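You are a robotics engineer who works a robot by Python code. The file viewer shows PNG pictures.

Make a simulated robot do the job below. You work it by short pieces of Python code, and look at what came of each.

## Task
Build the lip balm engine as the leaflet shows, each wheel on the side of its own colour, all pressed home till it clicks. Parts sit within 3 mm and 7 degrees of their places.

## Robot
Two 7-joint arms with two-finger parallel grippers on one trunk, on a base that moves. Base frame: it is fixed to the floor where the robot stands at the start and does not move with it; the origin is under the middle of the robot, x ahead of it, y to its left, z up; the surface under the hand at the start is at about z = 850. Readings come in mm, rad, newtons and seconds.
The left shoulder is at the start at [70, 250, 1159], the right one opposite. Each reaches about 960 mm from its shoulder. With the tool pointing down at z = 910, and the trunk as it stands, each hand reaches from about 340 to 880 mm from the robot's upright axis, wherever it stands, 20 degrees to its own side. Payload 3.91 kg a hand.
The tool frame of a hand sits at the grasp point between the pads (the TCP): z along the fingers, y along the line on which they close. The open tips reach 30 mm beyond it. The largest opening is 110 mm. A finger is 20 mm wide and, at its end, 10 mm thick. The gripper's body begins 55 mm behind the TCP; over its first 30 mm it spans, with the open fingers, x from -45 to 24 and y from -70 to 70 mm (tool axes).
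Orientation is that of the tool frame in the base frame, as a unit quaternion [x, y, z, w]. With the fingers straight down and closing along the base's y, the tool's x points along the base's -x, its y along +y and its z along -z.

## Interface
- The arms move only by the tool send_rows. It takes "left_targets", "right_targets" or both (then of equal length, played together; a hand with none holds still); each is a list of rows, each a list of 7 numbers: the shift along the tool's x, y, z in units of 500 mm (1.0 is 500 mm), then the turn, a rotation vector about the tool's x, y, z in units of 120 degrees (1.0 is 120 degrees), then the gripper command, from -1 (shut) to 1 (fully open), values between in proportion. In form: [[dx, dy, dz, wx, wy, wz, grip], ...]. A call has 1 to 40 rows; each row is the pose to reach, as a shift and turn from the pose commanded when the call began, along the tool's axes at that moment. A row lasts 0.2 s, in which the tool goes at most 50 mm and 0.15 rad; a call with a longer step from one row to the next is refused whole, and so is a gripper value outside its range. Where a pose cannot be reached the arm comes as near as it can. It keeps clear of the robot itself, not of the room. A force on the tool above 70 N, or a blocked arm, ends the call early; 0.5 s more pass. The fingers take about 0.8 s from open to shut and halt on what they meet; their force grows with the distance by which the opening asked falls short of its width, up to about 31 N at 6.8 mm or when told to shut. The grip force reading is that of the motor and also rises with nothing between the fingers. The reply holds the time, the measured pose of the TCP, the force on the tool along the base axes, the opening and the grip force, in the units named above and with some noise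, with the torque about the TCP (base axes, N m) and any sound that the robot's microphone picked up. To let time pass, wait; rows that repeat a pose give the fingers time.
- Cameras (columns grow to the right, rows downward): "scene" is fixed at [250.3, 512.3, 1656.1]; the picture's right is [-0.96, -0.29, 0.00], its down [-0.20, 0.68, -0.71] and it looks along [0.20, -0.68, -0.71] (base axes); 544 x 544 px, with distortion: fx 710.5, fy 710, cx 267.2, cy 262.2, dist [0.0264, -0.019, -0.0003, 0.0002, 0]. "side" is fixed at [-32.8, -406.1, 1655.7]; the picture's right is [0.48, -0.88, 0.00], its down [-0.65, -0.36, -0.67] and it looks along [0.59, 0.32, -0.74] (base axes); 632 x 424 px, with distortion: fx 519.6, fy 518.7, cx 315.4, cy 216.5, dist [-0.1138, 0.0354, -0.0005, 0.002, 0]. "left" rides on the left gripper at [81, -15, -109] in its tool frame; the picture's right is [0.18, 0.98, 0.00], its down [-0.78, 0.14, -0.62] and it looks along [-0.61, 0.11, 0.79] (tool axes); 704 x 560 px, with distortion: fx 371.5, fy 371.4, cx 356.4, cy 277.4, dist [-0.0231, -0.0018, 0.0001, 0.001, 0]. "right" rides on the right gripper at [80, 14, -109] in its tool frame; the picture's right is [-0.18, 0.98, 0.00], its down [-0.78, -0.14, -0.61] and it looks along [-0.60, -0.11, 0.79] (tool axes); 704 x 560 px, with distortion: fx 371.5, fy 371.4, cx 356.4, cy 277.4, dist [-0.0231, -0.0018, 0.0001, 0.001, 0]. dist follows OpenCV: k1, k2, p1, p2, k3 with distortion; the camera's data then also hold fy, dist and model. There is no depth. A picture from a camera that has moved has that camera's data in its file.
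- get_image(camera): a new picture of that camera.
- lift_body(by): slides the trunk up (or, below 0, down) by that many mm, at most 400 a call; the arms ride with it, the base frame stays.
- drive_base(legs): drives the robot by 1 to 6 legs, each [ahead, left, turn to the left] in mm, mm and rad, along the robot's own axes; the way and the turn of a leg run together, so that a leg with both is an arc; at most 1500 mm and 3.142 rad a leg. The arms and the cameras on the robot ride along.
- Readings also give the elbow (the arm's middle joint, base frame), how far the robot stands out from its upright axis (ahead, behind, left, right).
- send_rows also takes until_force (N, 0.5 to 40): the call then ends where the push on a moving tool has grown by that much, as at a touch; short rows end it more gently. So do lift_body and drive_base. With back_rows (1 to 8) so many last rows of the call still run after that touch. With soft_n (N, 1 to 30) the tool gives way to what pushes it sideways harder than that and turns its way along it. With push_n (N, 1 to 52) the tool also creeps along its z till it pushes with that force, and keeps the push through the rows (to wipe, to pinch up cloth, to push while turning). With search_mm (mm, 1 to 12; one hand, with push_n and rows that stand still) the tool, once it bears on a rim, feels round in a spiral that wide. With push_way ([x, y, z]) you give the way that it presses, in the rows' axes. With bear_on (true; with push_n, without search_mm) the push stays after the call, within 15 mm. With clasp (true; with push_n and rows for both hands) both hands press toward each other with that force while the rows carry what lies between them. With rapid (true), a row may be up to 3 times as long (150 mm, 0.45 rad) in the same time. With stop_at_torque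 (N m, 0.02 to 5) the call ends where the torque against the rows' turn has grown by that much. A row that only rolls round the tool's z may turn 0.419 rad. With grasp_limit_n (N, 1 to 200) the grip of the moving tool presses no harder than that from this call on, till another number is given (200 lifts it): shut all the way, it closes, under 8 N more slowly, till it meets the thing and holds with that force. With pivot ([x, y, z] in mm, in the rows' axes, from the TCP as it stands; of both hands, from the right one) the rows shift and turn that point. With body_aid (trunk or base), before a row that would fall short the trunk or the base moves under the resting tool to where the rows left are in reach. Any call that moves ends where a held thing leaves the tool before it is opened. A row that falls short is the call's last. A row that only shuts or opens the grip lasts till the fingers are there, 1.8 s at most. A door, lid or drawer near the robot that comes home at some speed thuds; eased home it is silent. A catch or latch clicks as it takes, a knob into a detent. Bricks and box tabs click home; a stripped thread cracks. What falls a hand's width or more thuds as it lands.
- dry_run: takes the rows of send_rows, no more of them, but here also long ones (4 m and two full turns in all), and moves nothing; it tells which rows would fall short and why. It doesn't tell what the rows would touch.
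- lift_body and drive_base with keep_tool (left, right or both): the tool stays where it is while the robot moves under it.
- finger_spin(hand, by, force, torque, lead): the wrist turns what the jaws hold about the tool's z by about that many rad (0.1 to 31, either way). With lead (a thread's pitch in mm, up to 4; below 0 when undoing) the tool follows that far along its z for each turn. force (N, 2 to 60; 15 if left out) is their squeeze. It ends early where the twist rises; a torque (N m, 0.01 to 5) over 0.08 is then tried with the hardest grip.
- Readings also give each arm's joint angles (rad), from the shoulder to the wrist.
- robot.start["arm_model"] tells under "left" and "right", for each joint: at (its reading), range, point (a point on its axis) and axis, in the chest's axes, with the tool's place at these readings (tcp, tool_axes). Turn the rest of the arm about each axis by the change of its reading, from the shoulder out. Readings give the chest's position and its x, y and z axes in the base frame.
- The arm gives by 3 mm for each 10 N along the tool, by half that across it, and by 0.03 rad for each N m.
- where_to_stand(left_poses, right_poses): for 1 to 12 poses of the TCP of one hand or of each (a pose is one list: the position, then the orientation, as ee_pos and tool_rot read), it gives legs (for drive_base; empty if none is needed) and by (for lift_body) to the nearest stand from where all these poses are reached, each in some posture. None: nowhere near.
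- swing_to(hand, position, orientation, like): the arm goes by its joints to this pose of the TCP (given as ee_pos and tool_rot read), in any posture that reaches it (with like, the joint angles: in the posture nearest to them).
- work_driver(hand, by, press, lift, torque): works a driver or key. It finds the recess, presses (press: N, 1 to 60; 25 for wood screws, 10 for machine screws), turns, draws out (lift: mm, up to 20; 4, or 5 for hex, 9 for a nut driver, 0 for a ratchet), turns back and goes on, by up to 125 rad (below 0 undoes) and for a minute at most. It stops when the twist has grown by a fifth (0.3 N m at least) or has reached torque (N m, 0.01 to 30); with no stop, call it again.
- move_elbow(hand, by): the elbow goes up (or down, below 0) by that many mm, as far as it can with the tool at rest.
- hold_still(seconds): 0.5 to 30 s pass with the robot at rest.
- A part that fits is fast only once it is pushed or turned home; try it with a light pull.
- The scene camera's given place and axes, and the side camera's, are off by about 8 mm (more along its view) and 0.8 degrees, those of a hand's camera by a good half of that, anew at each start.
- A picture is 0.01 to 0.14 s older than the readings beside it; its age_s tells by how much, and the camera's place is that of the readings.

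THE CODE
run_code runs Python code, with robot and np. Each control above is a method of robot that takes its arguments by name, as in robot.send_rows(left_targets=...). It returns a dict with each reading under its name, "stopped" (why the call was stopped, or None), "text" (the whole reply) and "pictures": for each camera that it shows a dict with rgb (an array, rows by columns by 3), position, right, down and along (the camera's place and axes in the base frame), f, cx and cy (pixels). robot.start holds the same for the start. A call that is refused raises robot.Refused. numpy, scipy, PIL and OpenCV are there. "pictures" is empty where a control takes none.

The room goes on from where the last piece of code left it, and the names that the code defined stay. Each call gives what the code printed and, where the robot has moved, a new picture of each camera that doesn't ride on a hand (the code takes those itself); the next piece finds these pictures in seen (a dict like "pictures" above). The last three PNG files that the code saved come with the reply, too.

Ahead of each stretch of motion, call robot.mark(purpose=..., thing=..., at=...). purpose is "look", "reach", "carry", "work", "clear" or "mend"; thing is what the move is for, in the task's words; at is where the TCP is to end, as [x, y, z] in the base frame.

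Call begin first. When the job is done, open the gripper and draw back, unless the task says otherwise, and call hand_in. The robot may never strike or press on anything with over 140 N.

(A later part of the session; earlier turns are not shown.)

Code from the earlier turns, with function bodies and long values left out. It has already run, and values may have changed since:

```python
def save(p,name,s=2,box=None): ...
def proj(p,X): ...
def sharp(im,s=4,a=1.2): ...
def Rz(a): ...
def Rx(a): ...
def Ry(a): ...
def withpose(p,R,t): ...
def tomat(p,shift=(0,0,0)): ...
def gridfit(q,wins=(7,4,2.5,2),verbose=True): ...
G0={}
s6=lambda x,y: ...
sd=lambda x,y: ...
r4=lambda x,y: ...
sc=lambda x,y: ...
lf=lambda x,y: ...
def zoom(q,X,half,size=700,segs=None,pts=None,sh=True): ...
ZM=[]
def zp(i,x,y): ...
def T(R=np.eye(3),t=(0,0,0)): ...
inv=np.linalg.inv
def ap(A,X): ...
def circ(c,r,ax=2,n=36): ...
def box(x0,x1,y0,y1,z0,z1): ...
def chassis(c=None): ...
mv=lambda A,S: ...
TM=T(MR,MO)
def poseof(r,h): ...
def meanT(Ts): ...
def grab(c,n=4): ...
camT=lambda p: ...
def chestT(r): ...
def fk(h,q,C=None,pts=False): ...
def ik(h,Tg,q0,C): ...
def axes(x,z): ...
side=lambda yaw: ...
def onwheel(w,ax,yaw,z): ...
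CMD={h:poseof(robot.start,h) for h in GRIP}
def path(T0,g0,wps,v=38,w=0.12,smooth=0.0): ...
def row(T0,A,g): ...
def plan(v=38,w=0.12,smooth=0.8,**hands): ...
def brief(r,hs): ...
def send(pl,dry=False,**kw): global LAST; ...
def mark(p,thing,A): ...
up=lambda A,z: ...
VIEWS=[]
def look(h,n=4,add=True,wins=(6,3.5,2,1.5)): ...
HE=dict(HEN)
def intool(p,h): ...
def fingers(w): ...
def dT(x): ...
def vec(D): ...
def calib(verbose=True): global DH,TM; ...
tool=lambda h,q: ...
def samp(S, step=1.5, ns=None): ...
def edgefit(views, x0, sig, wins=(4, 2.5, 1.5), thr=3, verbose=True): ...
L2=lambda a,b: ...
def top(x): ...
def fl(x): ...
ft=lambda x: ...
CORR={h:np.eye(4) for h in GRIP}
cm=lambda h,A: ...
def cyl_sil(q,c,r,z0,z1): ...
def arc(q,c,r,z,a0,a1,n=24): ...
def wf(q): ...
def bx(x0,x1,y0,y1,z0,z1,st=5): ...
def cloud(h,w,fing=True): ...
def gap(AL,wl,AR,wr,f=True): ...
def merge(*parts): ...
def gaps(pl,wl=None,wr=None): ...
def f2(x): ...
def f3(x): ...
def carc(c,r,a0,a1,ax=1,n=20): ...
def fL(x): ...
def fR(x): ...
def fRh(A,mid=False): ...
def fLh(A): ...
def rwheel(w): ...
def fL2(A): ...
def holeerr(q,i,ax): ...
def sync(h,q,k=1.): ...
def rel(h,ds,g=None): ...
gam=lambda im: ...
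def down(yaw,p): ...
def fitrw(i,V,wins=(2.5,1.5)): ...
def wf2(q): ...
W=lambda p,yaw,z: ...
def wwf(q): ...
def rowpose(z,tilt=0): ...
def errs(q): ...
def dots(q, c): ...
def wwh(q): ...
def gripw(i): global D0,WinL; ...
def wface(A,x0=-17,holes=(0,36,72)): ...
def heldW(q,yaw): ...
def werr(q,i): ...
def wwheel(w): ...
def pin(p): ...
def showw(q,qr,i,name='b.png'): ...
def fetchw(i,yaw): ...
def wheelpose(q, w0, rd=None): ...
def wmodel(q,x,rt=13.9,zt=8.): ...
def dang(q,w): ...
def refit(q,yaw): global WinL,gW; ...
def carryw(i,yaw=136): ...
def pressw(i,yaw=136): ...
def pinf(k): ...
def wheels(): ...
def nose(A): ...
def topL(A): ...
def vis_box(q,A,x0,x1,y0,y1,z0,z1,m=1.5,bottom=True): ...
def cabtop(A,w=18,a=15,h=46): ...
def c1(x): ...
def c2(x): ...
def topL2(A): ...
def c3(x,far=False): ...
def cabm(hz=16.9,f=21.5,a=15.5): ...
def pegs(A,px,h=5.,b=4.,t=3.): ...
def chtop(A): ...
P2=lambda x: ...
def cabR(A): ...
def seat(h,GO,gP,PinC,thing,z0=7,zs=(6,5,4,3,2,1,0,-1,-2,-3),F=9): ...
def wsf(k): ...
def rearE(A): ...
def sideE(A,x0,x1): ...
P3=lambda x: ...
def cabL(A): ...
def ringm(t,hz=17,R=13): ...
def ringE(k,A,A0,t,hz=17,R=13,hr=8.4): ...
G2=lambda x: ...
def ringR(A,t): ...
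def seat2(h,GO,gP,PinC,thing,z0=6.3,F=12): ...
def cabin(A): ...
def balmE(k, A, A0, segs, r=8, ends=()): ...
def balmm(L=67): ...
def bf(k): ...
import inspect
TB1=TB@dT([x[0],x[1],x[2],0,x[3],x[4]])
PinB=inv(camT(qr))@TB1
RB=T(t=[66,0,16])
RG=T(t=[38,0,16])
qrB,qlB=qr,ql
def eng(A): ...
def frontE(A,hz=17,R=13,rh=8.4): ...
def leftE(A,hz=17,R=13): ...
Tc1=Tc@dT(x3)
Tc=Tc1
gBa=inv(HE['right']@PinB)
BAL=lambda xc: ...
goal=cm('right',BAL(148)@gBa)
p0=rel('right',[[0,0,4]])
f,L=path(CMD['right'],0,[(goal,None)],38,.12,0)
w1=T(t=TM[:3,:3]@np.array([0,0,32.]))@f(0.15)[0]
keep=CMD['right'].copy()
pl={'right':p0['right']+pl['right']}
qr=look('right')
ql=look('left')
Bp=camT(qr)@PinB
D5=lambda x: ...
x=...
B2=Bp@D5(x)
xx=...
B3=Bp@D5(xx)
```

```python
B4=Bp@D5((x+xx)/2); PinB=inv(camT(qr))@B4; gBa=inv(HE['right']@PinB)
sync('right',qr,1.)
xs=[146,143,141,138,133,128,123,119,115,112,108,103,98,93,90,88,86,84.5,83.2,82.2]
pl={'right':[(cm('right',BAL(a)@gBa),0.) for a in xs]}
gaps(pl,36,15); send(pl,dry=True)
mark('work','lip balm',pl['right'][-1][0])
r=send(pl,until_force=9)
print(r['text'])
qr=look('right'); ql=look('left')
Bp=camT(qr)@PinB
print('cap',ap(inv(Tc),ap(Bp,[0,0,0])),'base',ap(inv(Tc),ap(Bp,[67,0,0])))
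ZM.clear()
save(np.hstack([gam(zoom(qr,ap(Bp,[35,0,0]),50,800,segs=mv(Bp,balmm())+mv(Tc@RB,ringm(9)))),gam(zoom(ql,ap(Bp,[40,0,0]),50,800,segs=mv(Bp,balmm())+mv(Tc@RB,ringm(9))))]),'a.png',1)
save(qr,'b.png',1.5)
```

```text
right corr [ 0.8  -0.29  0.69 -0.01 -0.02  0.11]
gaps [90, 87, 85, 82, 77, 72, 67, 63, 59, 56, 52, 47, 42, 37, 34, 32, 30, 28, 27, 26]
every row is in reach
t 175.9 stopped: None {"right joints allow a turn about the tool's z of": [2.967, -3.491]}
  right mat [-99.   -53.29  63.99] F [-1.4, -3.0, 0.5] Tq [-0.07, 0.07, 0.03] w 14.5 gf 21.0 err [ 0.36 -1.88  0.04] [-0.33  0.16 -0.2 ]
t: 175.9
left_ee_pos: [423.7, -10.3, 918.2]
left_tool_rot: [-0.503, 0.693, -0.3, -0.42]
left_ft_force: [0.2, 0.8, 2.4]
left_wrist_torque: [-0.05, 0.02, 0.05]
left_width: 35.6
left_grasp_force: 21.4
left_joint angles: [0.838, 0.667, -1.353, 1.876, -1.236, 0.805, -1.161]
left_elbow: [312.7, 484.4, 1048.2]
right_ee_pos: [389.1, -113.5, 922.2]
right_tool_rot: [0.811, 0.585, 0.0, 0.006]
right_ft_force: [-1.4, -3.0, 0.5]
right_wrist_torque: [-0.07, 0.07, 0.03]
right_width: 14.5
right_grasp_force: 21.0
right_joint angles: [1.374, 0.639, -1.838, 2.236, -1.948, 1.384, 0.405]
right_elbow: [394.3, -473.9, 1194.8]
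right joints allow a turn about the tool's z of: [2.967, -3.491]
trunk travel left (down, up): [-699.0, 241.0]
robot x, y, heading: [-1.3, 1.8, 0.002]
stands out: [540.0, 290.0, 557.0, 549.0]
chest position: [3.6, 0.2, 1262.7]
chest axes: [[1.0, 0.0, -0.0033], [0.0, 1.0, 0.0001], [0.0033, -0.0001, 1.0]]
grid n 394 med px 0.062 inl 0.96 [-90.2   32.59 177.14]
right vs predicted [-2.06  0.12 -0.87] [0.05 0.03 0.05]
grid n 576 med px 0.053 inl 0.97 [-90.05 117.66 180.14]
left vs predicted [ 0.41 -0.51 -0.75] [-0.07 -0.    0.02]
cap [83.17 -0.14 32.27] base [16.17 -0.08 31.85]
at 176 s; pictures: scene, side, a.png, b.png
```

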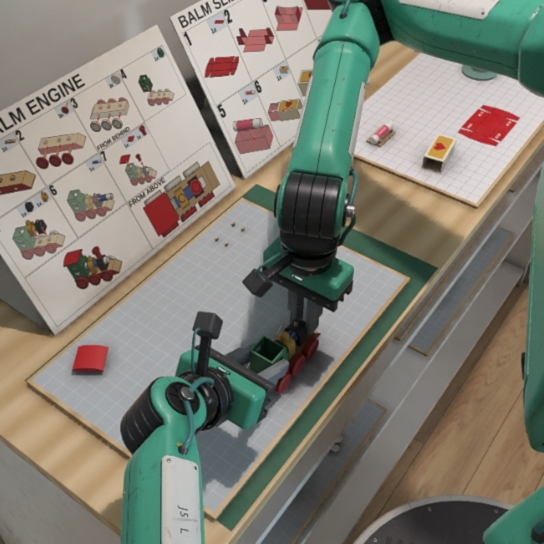

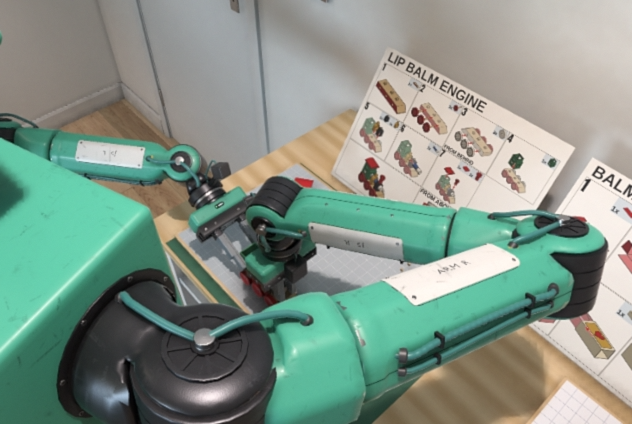

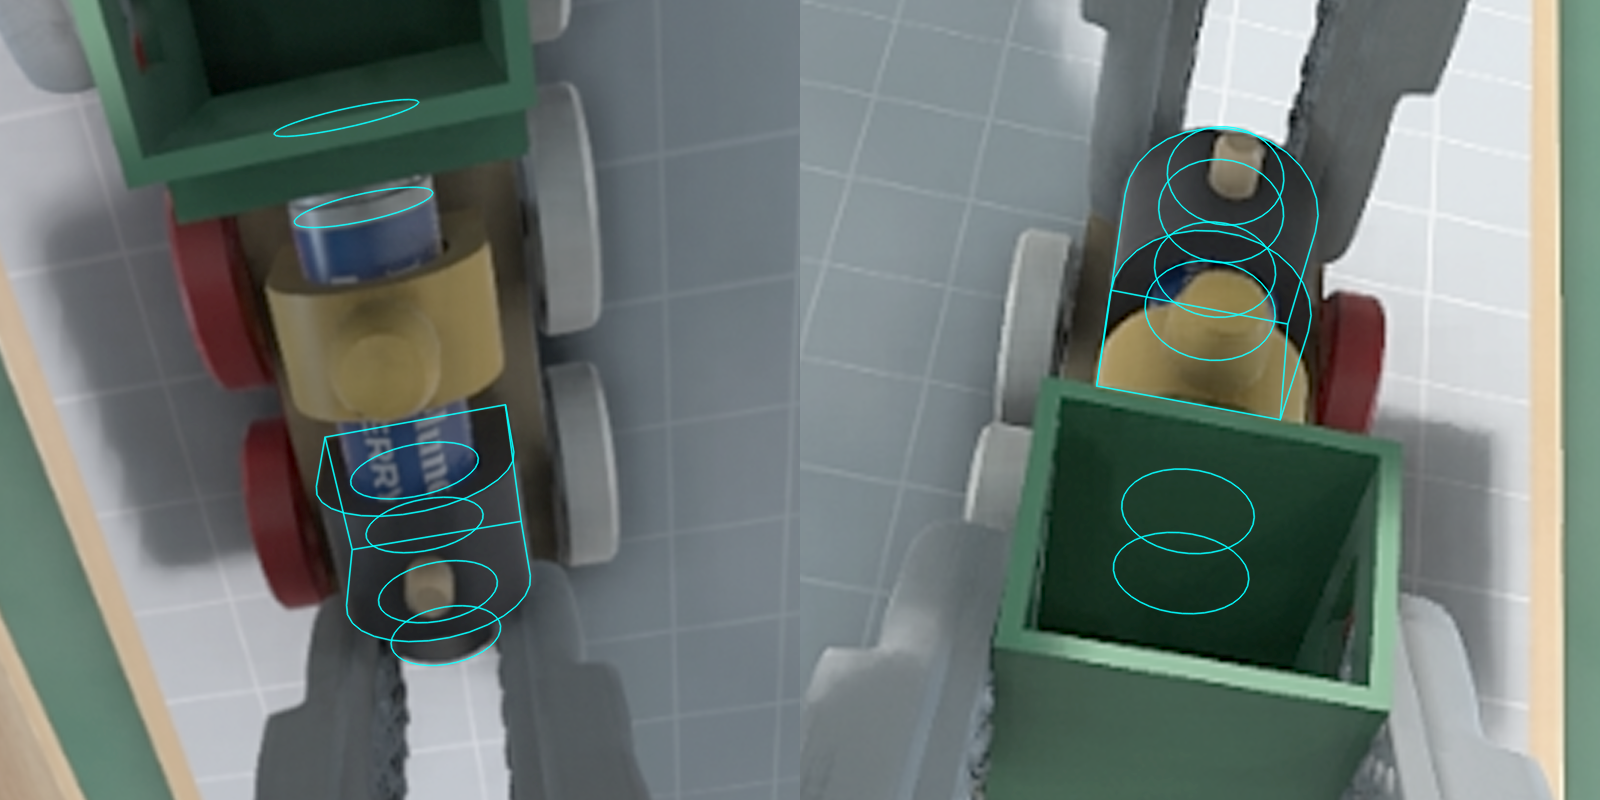

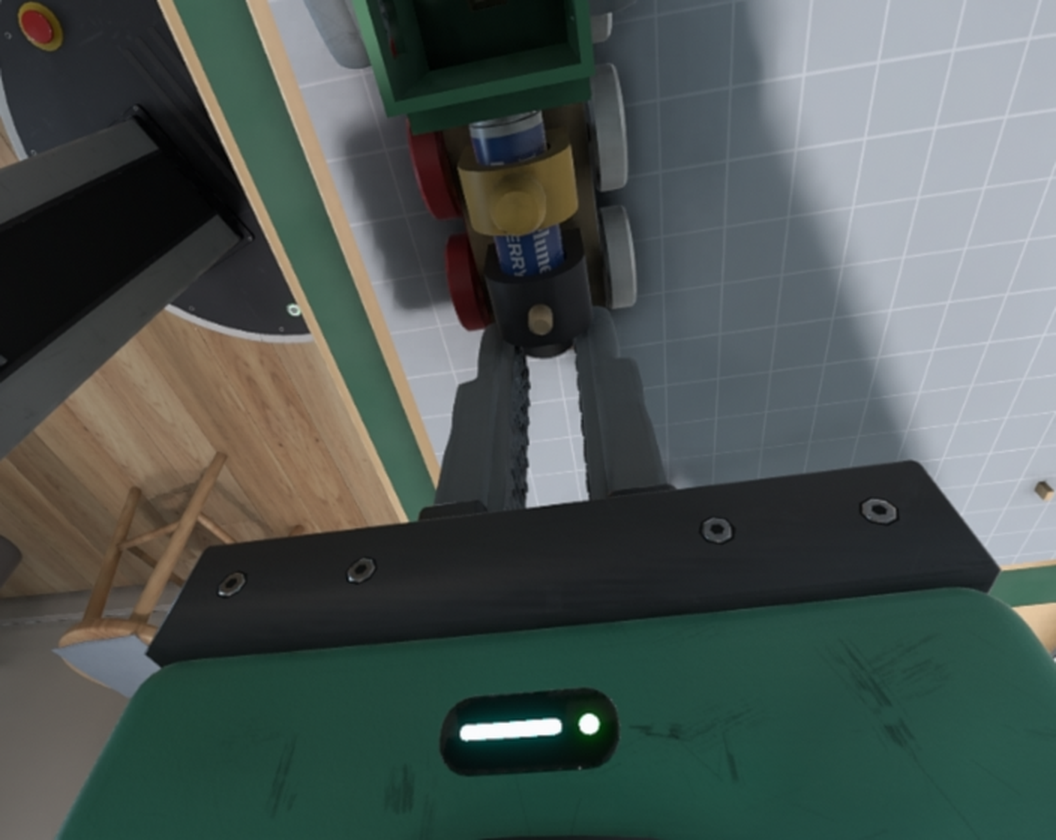

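```python
mark('work','lip balm',CMD['right'])
r=send(rel('right',[[0,0,0]]*4),push_n=11,push_way=[1,0,0])
print(r.get('heard'),r['left_ft_force'])
qr=look('right'); ql=look('left')
Bp=camT(qr)@PinB
x4,_=edgefit([(ql,lambda x:rearE(Tc@dT(x))+cabin(Tc@dT(x))+leftE(Tc@dT(x))[2:])],[0]*6,[3,1,.5,.5,.5,1],wins=(7,4,2.5,1.5))
Tc2=Tc@dT(x4)
print('cap',ap(inv(Tc2),ap(Bp,[0,0,0])),'base',ap(inv(Tc2),ap(Bp,[67,0,0])))
ZM.clear()
save(np.hstack([gam(zoom(qr,ap(Bp,[35,0,0]),50,800,segs=mv(Bp,balmm())+mv(Tc2@RB,ringm(9)))),gam(zoom(ql,ap(Bp,[40,0,0]),50,800,segs=mv(Bp,balmm())+mv(Tc2@RB,ringm(9))))]),'a.png',1)
save(qr,'b.png',1.5)
```

```text
t 177.0 stopped: None {'left_mean force': [1.06, 3.39, 2.99], 'right_mean force': [-2.07, -5.96, 1.3], "right joints allow a turn about the tool's z of": [2.967, -3.491]}
  right mat [-100.81  -50.86   64.19] F [-3.0, -6.8, 0.6] Tq [-0.17, 0.06, -0.02] w 14.5 gf 21.0 err [-0.54  1.02  0.24] [-0.55  0.28 -0.2 ]
None [-0.1, 5.2, 3.2]
grid n 406 med px 0.063 inl 0.96 [-89.92  35.11 176.69]
right vs predicted [-0.02  0.1  -0.49] [-0.04 -0.02 -0.05]
grid n 583 med px 0.051 inl 0.96 [-89.89 119.09 180.24]
left vs predicted [-0.97  0.47 -0.27] [ 0.02 -0.11 -0.01]
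fit [-1.64  0.38  0.25  0.02 -0.01 -0.01] sd [0.06 0.09 0.09 0.09 0.05 0.07] n [161] med 0.13
cap [83.08 -0.33 32.04] base [16.09 -0.14 31.23]
at 177 s; pictures: scene, side, a.png, b.png
```

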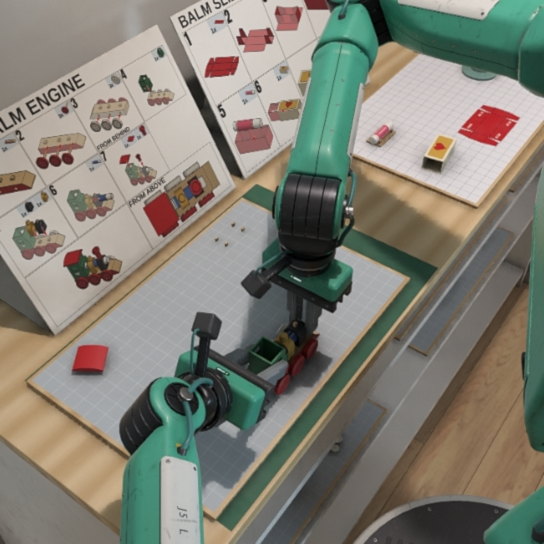

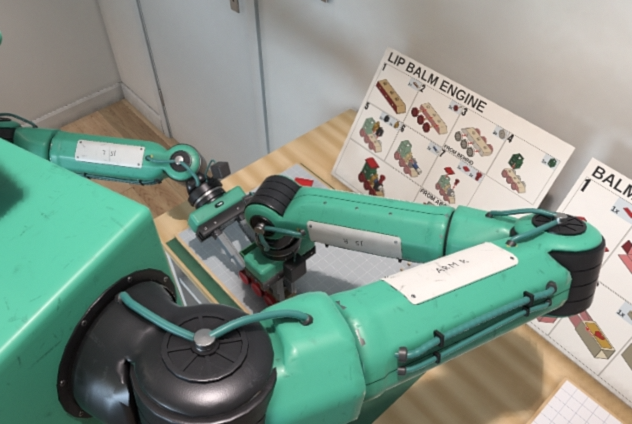

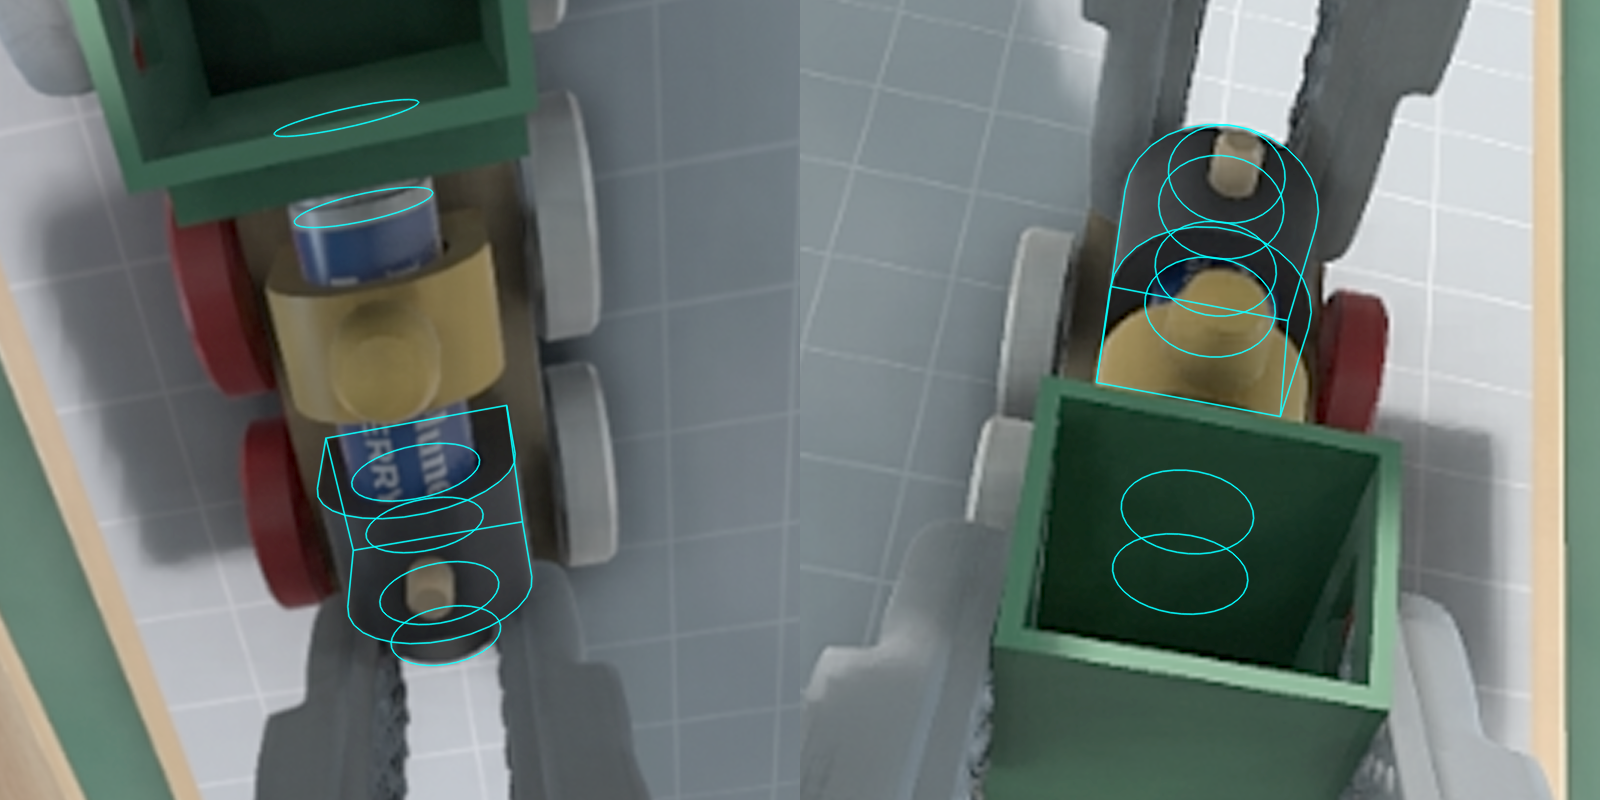

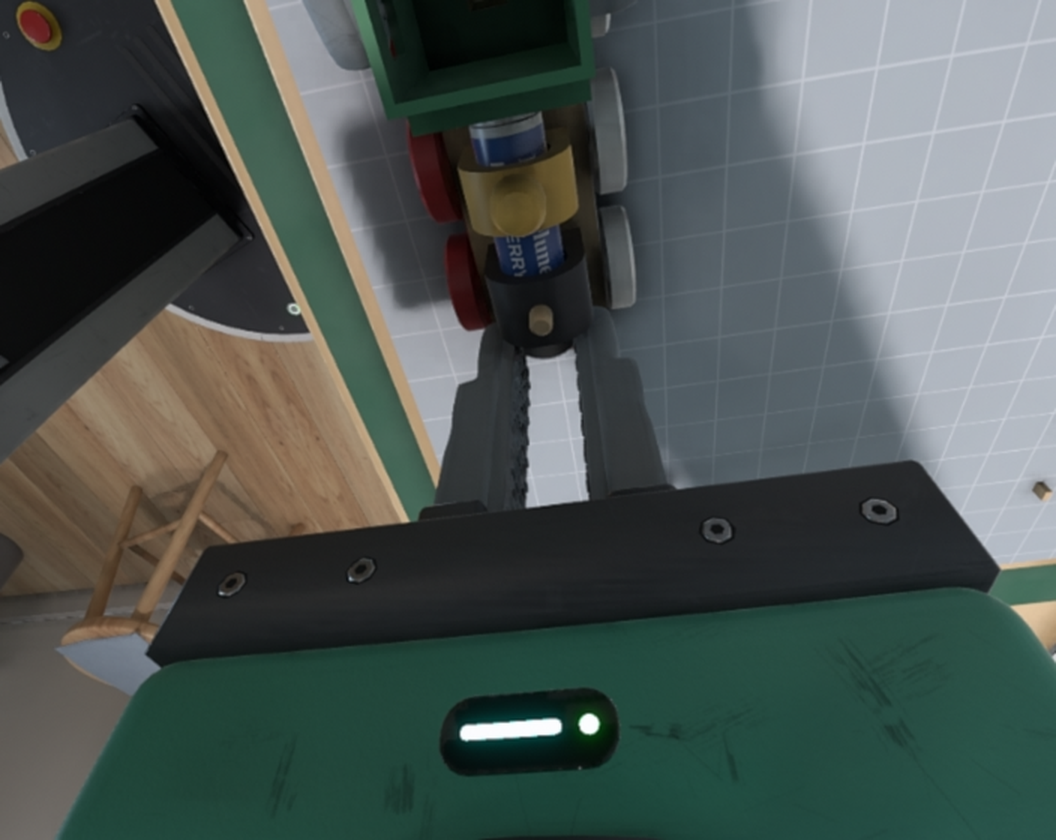

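```python
def topE(A): return mv(A,[L2([15,-17,62],[15,17,62]),L2([21,-17,47],[21,17,47]),L2([13,-14,62],[13,14,62])])+mv(A@RG,[carc([-7,0,17],13,10,170,0,16),carc([7,0,17],13,10,50,0,8),carc([7,0,17],13,130,170,0,8)])+mv(A@RB,[carc([-9,0,17],13,10,170,0,16)])
x6,p6=edgefit([(ql,lambda x:rearE(Tc2@dT(x))+cabin(Tc2@dT(x))+leftE(Tc2@dT(x))[2:]),(qr,lambda x:topE(Tc2@dT(x)))],[0]*6,[3,1,.5,.5,.5,1])
Tc3=Tc2@dT(x6)
fB=lambda x:Tc3@T(Rz(180),[x[0],x[1],x[2]])
x7,p7=edgefit([(qr,lambda x:balmE(qr,fB(x),None,[(53,57),(27,33)],8.1,[(57.4,8.1,0)]))],[83,0,33],[3,1,.3],wins=(3,2,1.5))
ZM.clear()
save(np.hstack([gam(zoom(qr,ap(Tc3,[35,0,40]),32,800,segs=topE(Tc3)+mv(fB(x7),balmm()),pts=np.vstack([p6[1],p7[0]]))),gam(zoom(qr,ap(Tc3,[35,0,40]),32,800))]),'a.png',1)
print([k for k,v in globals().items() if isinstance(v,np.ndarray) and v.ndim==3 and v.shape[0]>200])
import os; print(os.listdir('.'))
```

```text
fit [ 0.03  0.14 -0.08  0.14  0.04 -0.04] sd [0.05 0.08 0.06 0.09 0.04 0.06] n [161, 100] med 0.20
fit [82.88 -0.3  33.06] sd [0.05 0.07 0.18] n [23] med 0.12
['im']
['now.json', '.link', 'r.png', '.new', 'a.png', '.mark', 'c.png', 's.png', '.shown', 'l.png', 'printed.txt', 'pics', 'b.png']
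at 177 s; pictures: a.png
```

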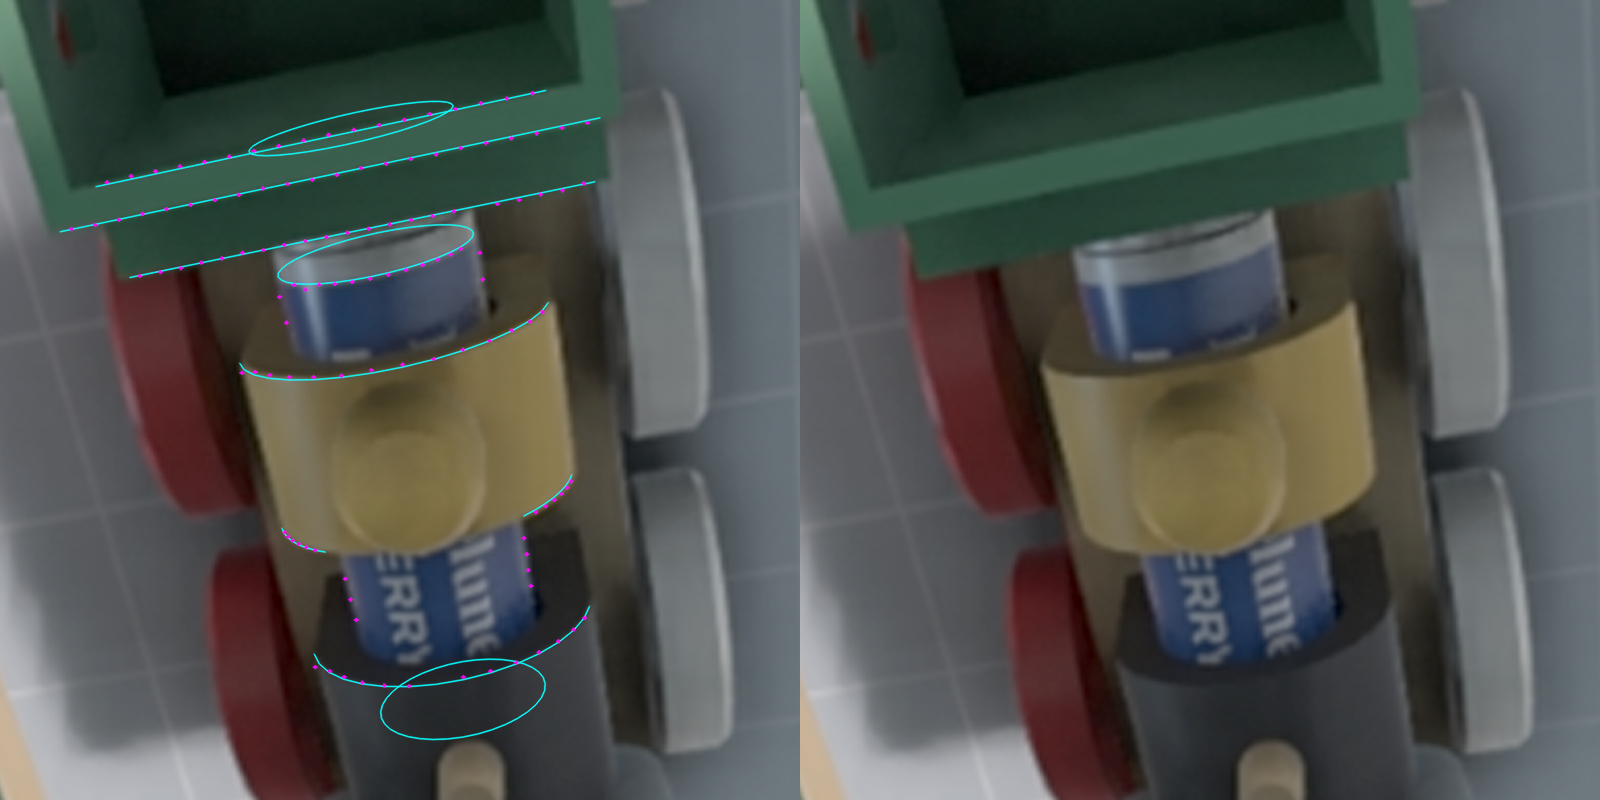

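```python
mark('work','lip balm',CMD['right'])
r=send(rel('right',[[0,0,0]]*8),push_n=17,push_way=[1,0,0])
print(r.get('heard'),r['left_ft_force'])
def chk():
    global qr,ql,Tc3,Bp,x7
    qr=look('right'); ql=look('left')
    A=camT(ql)@CinL
    x6,p6=edgefit([(ql,lambda x:rearE(A@dT(x))+cabin(A@dT(x))+leftE(A@dT(x))[2:]),(qr,lambda x:topE(A@dT(x)))],[0]*6,[3,1,.5,.5,.5,1])
    Tc3=A@dT(x6); Bp=camT(qr)@PinB; c=ap(inv(Tc3),ap(Bp,[0,0,0])); print('by hand: cap',c,'base',ap(inv(Tc3),ap(Bp,[67,0,0])),'engine moved',vec(inv(Tc)@Tc3))
    x7,p7=edgefit([(qr,lambda x:balmE(qr,fB(x),None,[(53,57),(27,33)],8.1,[(57.4,8.1,0)]))],[c[0],0,33],[3,1,.3],wins=(4,2.5,1.5))
    ZM.clear()
    save(np.hstack([gam(zoom(qr,ap(Tc3,[45,0,40]),40,800,segs=topE(Tc3)+mv(fB(x7),balmm()),pts=np.vstack([p6[1],p7[0]]))),gam(zoom(ql,ap(Tc3,[35,0,40]),50,800))]),'a.png',1)
CinL=inv(camT(ql))@Tc3
chk()
```

```text
t 178.8 stopped: None {'left_mean force': [2.37, 9.56, 2.89], 'right_mean force': [-3.36, -12.68, 1.23], "right joints allow a turn about the tool's z of": [2.967, -3.491]}
  right mat [-99.8  -47.42  63.79] F [-3.7, -15.0, 1.4] Tq [-0.32, 0.05, -0.01] w 14.5 gf 20.6 err [ 2.1  2.9 -0.4] [-0.55  0.17 -0.  ]
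None [3.8, 12.0, 3.1]
grid n 414 med px 0.062 inl 0.94 [-90.12  39.25 175.97]
right vs predicted [-1.42  1.2   0.13] [ 0.   -0.05 -0.07]
grid n 583 med px 0.050 inl 0.96 [-89.64 121.69 180.34]
left vs predicted [-0.48 -0.67 -0.87] [ 0.06 -0.05  0.01]
fit [-0.06  0.02  0.06  0.02 -0.01 -0.01] sd [0.05 0.08 0.06 0.09 0.04 0.07] n [162, 100] med 0.20
by hand: cap [82.86 -0.39 32.13] base [15.88 -0.39 30.66] engine moved [-4.42  0.7   0.25  0.22  0.06 -0.23]
fit [82.82 -0.33 33.05] sd [0.05 0.07 0.18] n [23] med 0.12
at 179 s; pictures: scene, side, a.png
```

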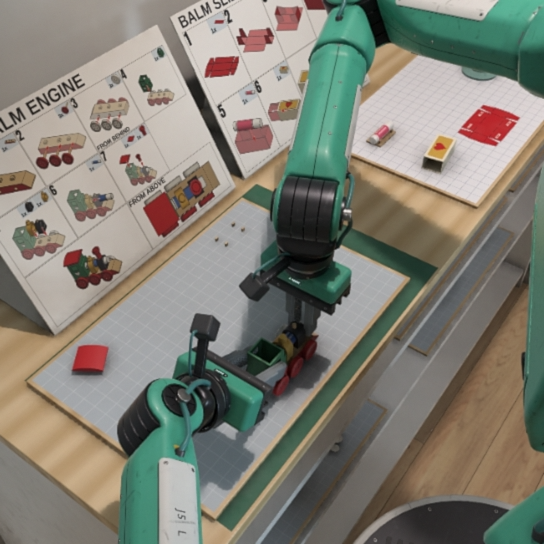

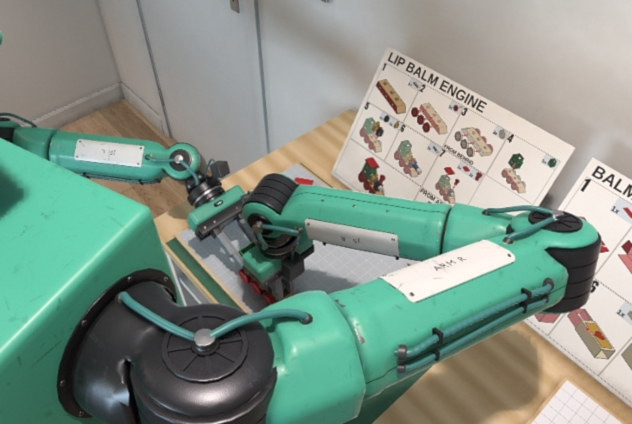

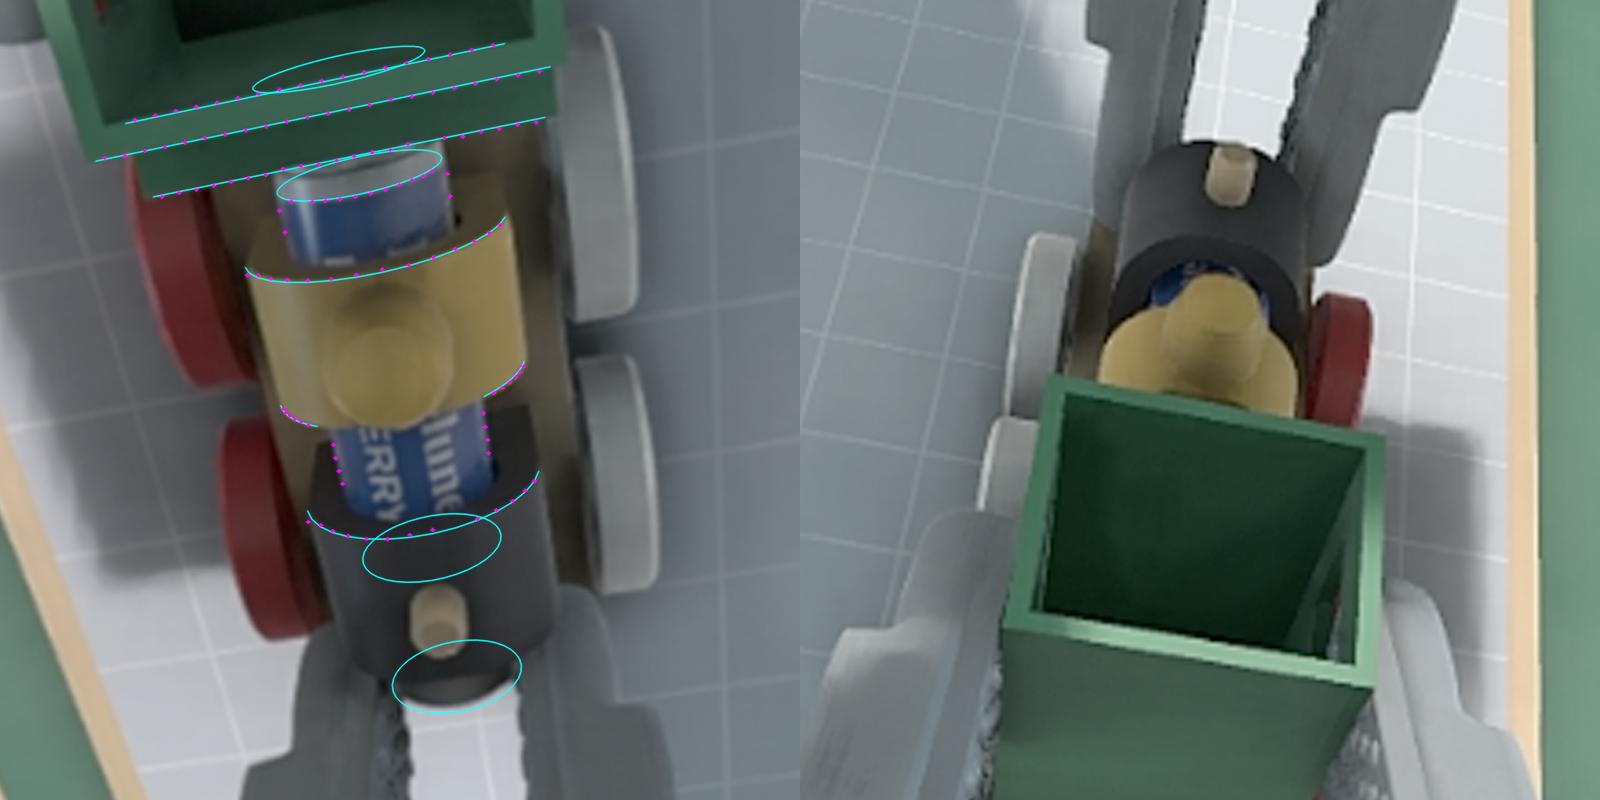

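```python
rs=[robot.get_image(camera='right') for _ in range(12)]
print(np.mean([a['right_ft_force'] for a in rs],0),np.mean([a['right_wrist_torque'] for a in rs],0),np.mean([a['left_ft_force'] for a in rs],0),rs[-1]['t'])
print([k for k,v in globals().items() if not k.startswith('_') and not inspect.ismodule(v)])
print(len(VIEWS))
```

```text
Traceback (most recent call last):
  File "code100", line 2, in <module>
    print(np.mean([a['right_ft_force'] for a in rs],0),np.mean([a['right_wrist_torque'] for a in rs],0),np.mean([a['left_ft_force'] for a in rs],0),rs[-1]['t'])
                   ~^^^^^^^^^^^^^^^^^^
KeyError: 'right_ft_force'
at 179 s; pictures: none, as the robot has not moved
```

```python
print(rs[0].keys())
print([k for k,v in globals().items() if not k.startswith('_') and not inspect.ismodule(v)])
print(len(VIEWS))
for i,(h,q) in enumerate(VIEWS): print(i,h,np.round(q['position']),np.round(q['along'],2))
```

```text
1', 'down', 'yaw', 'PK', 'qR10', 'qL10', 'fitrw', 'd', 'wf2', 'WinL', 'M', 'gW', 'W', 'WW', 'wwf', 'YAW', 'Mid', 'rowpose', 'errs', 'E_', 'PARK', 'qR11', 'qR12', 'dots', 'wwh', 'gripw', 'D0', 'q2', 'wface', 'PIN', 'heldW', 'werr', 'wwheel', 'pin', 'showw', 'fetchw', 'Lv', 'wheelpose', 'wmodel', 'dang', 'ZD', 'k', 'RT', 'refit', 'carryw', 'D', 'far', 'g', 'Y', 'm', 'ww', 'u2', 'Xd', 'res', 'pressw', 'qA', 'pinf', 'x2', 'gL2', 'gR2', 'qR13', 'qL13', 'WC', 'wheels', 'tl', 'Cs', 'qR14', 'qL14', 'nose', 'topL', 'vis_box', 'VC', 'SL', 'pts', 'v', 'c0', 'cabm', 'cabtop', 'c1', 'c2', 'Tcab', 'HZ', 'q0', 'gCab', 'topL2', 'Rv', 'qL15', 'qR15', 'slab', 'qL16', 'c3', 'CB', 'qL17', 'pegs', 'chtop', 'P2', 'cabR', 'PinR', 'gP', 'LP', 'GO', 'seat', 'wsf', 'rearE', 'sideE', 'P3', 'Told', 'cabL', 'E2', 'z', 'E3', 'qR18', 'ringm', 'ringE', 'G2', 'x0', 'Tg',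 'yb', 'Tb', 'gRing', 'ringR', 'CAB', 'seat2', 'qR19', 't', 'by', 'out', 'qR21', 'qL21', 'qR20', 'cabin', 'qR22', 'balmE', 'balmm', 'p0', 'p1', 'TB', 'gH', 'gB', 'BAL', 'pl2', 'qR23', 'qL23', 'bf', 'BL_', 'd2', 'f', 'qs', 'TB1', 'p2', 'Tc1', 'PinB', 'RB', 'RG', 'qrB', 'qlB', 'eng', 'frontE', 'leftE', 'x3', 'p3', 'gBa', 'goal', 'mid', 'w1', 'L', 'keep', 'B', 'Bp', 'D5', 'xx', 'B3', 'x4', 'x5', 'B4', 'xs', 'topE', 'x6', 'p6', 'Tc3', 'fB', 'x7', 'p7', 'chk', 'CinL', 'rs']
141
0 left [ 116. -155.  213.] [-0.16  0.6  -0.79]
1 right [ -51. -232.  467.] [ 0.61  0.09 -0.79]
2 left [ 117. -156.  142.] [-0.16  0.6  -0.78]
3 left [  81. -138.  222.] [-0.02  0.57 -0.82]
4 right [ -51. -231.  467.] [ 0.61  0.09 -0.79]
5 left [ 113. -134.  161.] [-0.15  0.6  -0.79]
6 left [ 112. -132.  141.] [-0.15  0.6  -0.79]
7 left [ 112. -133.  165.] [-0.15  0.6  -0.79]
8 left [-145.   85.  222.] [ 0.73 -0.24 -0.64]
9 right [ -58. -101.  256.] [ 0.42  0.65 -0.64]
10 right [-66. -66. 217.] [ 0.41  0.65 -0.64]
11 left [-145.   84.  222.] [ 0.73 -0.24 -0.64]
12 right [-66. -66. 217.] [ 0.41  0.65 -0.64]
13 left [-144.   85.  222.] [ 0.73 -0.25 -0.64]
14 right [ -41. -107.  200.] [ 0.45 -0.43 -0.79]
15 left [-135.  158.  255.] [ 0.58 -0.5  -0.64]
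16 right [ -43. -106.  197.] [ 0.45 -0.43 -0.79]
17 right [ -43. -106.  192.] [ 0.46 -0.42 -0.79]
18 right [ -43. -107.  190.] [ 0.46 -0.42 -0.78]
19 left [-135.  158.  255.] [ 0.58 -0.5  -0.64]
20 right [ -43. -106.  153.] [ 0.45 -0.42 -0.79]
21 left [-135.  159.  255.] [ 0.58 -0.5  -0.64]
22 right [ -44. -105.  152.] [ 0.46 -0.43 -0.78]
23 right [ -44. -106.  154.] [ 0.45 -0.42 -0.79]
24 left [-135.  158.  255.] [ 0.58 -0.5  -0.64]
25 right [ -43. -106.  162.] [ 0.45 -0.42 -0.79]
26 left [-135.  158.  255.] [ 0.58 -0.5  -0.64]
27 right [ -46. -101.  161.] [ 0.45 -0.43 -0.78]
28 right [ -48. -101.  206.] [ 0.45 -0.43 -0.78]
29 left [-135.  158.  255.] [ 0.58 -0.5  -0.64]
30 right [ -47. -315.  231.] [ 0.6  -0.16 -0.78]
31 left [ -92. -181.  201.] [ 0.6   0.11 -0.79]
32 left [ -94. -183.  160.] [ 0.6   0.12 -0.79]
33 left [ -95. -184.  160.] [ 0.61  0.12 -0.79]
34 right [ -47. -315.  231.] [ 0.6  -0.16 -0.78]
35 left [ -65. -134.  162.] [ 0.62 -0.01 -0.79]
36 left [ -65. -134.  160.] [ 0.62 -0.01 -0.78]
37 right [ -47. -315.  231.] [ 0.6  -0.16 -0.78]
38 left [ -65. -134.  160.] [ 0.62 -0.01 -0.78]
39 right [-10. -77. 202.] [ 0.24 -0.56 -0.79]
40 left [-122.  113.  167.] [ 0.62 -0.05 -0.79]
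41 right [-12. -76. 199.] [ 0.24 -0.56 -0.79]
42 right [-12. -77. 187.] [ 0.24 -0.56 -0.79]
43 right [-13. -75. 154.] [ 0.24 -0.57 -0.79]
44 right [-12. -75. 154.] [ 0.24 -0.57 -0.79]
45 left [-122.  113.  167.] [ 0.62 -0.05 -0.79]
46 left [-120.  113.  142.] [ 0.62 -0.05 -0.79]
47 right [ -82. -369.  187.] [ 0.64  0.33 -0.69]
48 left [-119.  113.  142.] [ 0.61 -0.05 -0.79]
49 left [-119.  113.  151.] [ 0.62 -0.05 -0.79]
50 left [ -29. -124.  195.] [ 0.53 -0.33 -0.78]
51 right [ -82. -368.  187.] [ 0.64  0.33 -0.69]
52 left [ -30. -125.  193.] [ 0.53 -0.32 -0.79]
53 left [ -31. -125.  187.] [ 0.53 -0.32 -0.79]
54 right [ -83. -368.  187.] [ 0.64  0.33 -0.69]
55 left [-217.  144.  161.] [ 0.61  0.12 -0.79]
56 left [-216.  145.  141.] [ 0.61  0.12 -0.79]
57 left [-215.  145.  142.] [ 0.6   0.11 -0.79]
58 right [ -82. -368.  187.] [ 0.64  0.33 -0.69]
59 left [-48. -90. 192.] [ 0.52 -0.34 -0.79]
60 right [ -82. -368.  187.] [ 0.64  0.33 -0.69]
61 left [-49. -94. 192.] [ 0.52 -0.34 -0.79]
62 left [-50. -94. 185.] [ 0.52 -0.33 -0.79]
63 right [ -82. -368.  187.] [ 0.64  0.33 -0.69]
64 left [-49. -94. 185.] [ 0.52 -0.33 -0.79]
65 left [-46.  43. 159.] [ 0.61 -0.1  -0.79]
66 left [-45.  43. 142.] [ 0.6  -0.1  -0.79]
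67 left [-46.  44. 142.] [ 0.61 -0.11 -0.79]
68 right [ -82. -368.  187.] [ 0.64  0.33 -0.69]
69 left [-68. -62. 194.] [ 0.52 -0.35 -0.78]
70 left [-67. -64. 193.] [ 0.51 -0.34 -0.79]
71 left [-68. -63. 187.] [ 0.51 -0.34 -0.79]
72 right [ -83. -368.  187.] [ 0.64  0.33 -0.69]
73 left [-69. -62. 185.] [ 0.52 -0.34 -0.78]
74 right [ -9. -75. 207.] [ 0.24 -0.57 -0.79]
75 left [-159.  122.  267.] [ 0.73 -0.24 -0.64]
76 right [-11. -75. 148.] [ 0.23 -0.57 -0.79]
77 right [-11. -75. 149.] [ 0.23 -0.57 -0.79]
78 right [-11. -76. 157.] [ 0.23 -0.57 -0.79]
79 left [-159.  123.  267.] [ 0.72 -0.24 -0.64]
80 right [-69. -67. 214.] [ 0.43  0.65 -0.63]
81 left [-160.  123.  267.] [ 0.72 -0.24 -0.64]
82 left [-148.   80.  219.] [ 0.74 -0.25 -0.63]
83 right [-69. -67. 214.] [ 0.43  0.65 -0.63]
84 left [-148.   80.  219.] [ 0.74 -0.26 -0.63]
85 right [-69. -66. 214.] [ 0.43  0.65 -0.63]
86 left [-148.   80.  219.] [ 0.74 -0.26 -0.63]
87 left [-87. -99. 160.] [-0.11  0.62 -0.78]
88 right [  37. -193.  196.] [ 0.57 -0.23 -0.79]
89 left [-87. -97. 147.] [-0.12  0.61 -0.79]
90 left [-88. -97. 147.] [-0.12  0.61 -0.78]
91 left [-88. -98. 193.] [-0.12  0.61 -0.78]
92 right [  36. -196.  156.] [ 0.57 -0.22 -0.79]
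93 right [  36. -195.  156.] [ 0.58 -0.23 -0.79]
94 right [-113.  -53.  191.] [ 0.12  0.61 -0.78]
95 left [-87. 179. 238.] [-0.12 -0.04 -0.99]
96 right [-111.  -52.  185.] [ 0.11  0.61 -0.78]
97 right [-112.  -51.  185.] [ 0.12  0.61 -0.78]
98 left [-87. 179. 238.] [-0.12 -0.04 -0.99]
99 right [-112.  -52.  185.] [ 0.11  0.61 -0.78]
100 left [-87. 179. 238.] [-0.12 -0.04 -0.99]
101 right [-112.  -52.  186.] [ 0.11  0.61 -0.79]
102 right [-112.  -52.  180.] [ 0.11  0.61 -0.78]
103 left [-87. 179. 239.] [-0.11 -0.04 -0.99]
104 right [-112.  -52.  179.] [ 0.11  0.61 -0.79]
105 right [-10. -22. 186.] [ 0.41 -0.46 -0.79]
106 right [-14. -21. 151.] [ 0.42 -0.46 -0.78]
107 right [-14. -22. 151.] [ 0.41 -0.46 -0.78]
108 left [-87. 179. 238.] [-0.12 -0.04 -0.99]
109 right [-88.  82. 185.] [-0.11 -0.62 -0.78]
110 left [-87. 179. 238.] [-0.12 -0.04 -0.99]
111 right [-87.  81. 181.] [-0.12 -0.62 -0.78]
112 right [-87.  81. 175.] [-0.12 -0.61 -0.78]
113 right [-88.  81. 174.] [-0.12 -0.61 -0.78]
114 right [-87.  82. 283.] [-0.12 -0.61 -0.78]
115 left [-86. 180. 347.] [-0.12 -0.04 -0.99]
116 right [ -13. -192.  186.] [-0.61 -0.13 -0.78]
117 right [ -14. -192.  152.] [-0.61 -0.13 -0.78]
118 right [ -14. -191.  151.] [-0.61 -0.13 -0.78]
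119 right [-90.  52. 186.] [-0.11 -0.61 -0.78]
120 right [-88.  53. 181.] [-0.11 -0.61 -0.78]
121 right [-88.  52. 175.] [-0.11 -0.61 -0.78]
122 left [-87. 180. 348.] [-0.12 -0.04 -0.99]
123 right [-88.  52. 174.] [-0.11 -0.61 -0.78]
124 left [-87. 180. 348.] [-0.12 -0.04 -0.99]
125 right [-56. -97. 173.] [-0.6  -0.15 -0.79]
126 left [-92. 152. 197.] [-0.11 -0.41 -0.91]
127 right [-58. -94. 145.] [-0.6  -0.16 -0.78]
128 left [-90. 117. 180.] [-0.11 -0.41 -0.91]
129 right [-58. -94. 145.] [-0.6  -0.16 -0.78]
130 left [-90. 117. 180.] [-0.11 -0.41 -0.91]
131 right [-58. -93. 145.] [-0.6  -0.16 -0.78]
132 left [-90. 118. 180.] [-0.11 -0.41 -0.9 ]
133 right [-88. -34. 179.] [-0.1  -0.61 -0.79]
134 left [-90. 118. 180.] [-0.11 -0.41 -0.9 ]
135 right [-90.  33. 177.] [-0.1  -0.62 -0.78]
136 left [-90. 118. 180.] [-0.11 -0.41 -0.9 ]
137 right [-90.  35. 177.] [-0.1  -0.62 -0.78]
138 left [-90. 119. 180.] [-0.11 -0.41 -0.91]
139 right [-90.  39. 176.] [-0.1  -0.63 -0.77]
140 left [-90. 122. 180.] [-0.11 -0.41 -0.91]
at 179 s; pictures: none, as the robot has not moved
```

```python
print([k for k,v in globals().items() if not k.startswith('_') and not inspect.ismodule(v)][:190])
# closest stored views of the leaflet
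cand=[]
for i,(h,q) in enumerate(VIEWS):
    for X in ([235,-20,130],[210,-60,50]):
        u=proj(q,X)[0]; d=(np.array(X)-q['position'])@q['along']
        if d>0 and 0<u[0]<704 and 0<u[1]<560: cand.append((round(d),i,h,X[2],np.round(u)))
print(sorted(cand,key=lambda c:c[0])[:12])
save(G0['side'],'a.png',5,box=(325,40,585,300))
save(G0['scene'],'b.png',5,box=(0,60,240,320))
save(np.hstack([G0['left']['rgb'],G0['right']['rgb']]),'c.png',1.3)
```

```text
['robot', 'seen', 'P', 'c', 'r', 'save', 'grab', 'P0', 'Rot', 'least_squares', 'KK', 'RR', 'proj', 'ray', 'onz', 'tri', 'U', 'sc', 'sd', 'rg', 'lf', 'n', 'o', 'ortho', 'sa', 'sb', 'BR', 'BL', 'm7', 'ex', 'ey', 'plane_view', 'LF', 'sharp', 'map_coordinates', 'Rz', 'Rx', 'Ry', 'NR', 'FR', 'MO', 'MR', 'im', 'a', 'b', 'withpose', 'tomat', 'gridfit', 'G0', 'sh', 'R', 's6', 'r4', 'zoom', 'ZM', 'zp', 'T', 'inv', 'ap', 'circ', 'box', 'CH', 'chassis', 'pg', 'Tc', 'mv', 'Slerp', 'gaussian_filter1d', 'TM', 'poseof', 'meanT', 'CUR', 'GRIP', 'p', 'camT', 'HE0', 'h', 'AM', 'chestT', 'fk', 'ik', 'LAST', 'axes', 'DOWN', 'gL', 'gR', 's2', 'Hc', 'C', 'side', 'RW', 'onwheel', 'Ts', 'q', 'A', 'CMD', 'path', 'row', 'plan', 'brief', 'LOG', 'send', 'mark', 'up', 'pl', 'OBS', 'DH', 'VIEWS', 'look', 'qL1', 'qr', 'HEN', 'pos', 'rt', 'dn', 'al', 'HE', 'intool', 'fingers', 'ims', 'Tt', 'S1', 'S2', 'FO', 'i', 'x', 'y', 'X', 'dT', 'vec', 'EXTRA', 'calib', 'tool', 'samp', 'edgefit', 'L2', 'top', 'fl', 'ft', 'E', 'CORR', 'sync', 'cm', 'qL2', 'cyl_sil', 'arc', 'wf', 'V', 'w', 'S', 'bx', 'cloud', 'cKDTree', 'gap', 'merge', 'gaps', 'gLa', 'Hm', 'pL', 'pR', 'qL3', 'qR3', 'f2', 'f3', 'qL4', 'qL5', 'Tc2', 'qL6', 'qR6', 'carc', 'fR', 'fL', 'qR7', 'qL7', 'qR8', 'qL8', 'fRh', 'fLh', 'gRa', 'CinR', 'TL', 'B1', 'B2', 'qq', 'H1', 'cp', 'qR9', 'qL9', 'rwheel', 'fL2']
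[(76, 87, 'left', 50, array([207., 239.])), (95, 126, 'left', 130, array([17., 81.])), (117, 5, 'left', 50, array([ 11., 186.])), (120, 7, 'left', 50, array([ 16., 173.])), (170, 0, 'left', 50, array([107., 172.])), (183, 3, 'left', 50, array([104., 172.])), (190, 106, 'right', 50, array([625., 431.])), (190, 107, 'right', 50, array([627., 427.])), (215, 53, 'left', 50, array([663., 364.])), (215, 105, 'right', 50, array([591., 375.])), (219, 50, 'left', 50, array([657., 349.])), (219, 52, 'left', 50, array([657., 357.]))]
at 179 s; pictures: a.png, b.png, c.png
```

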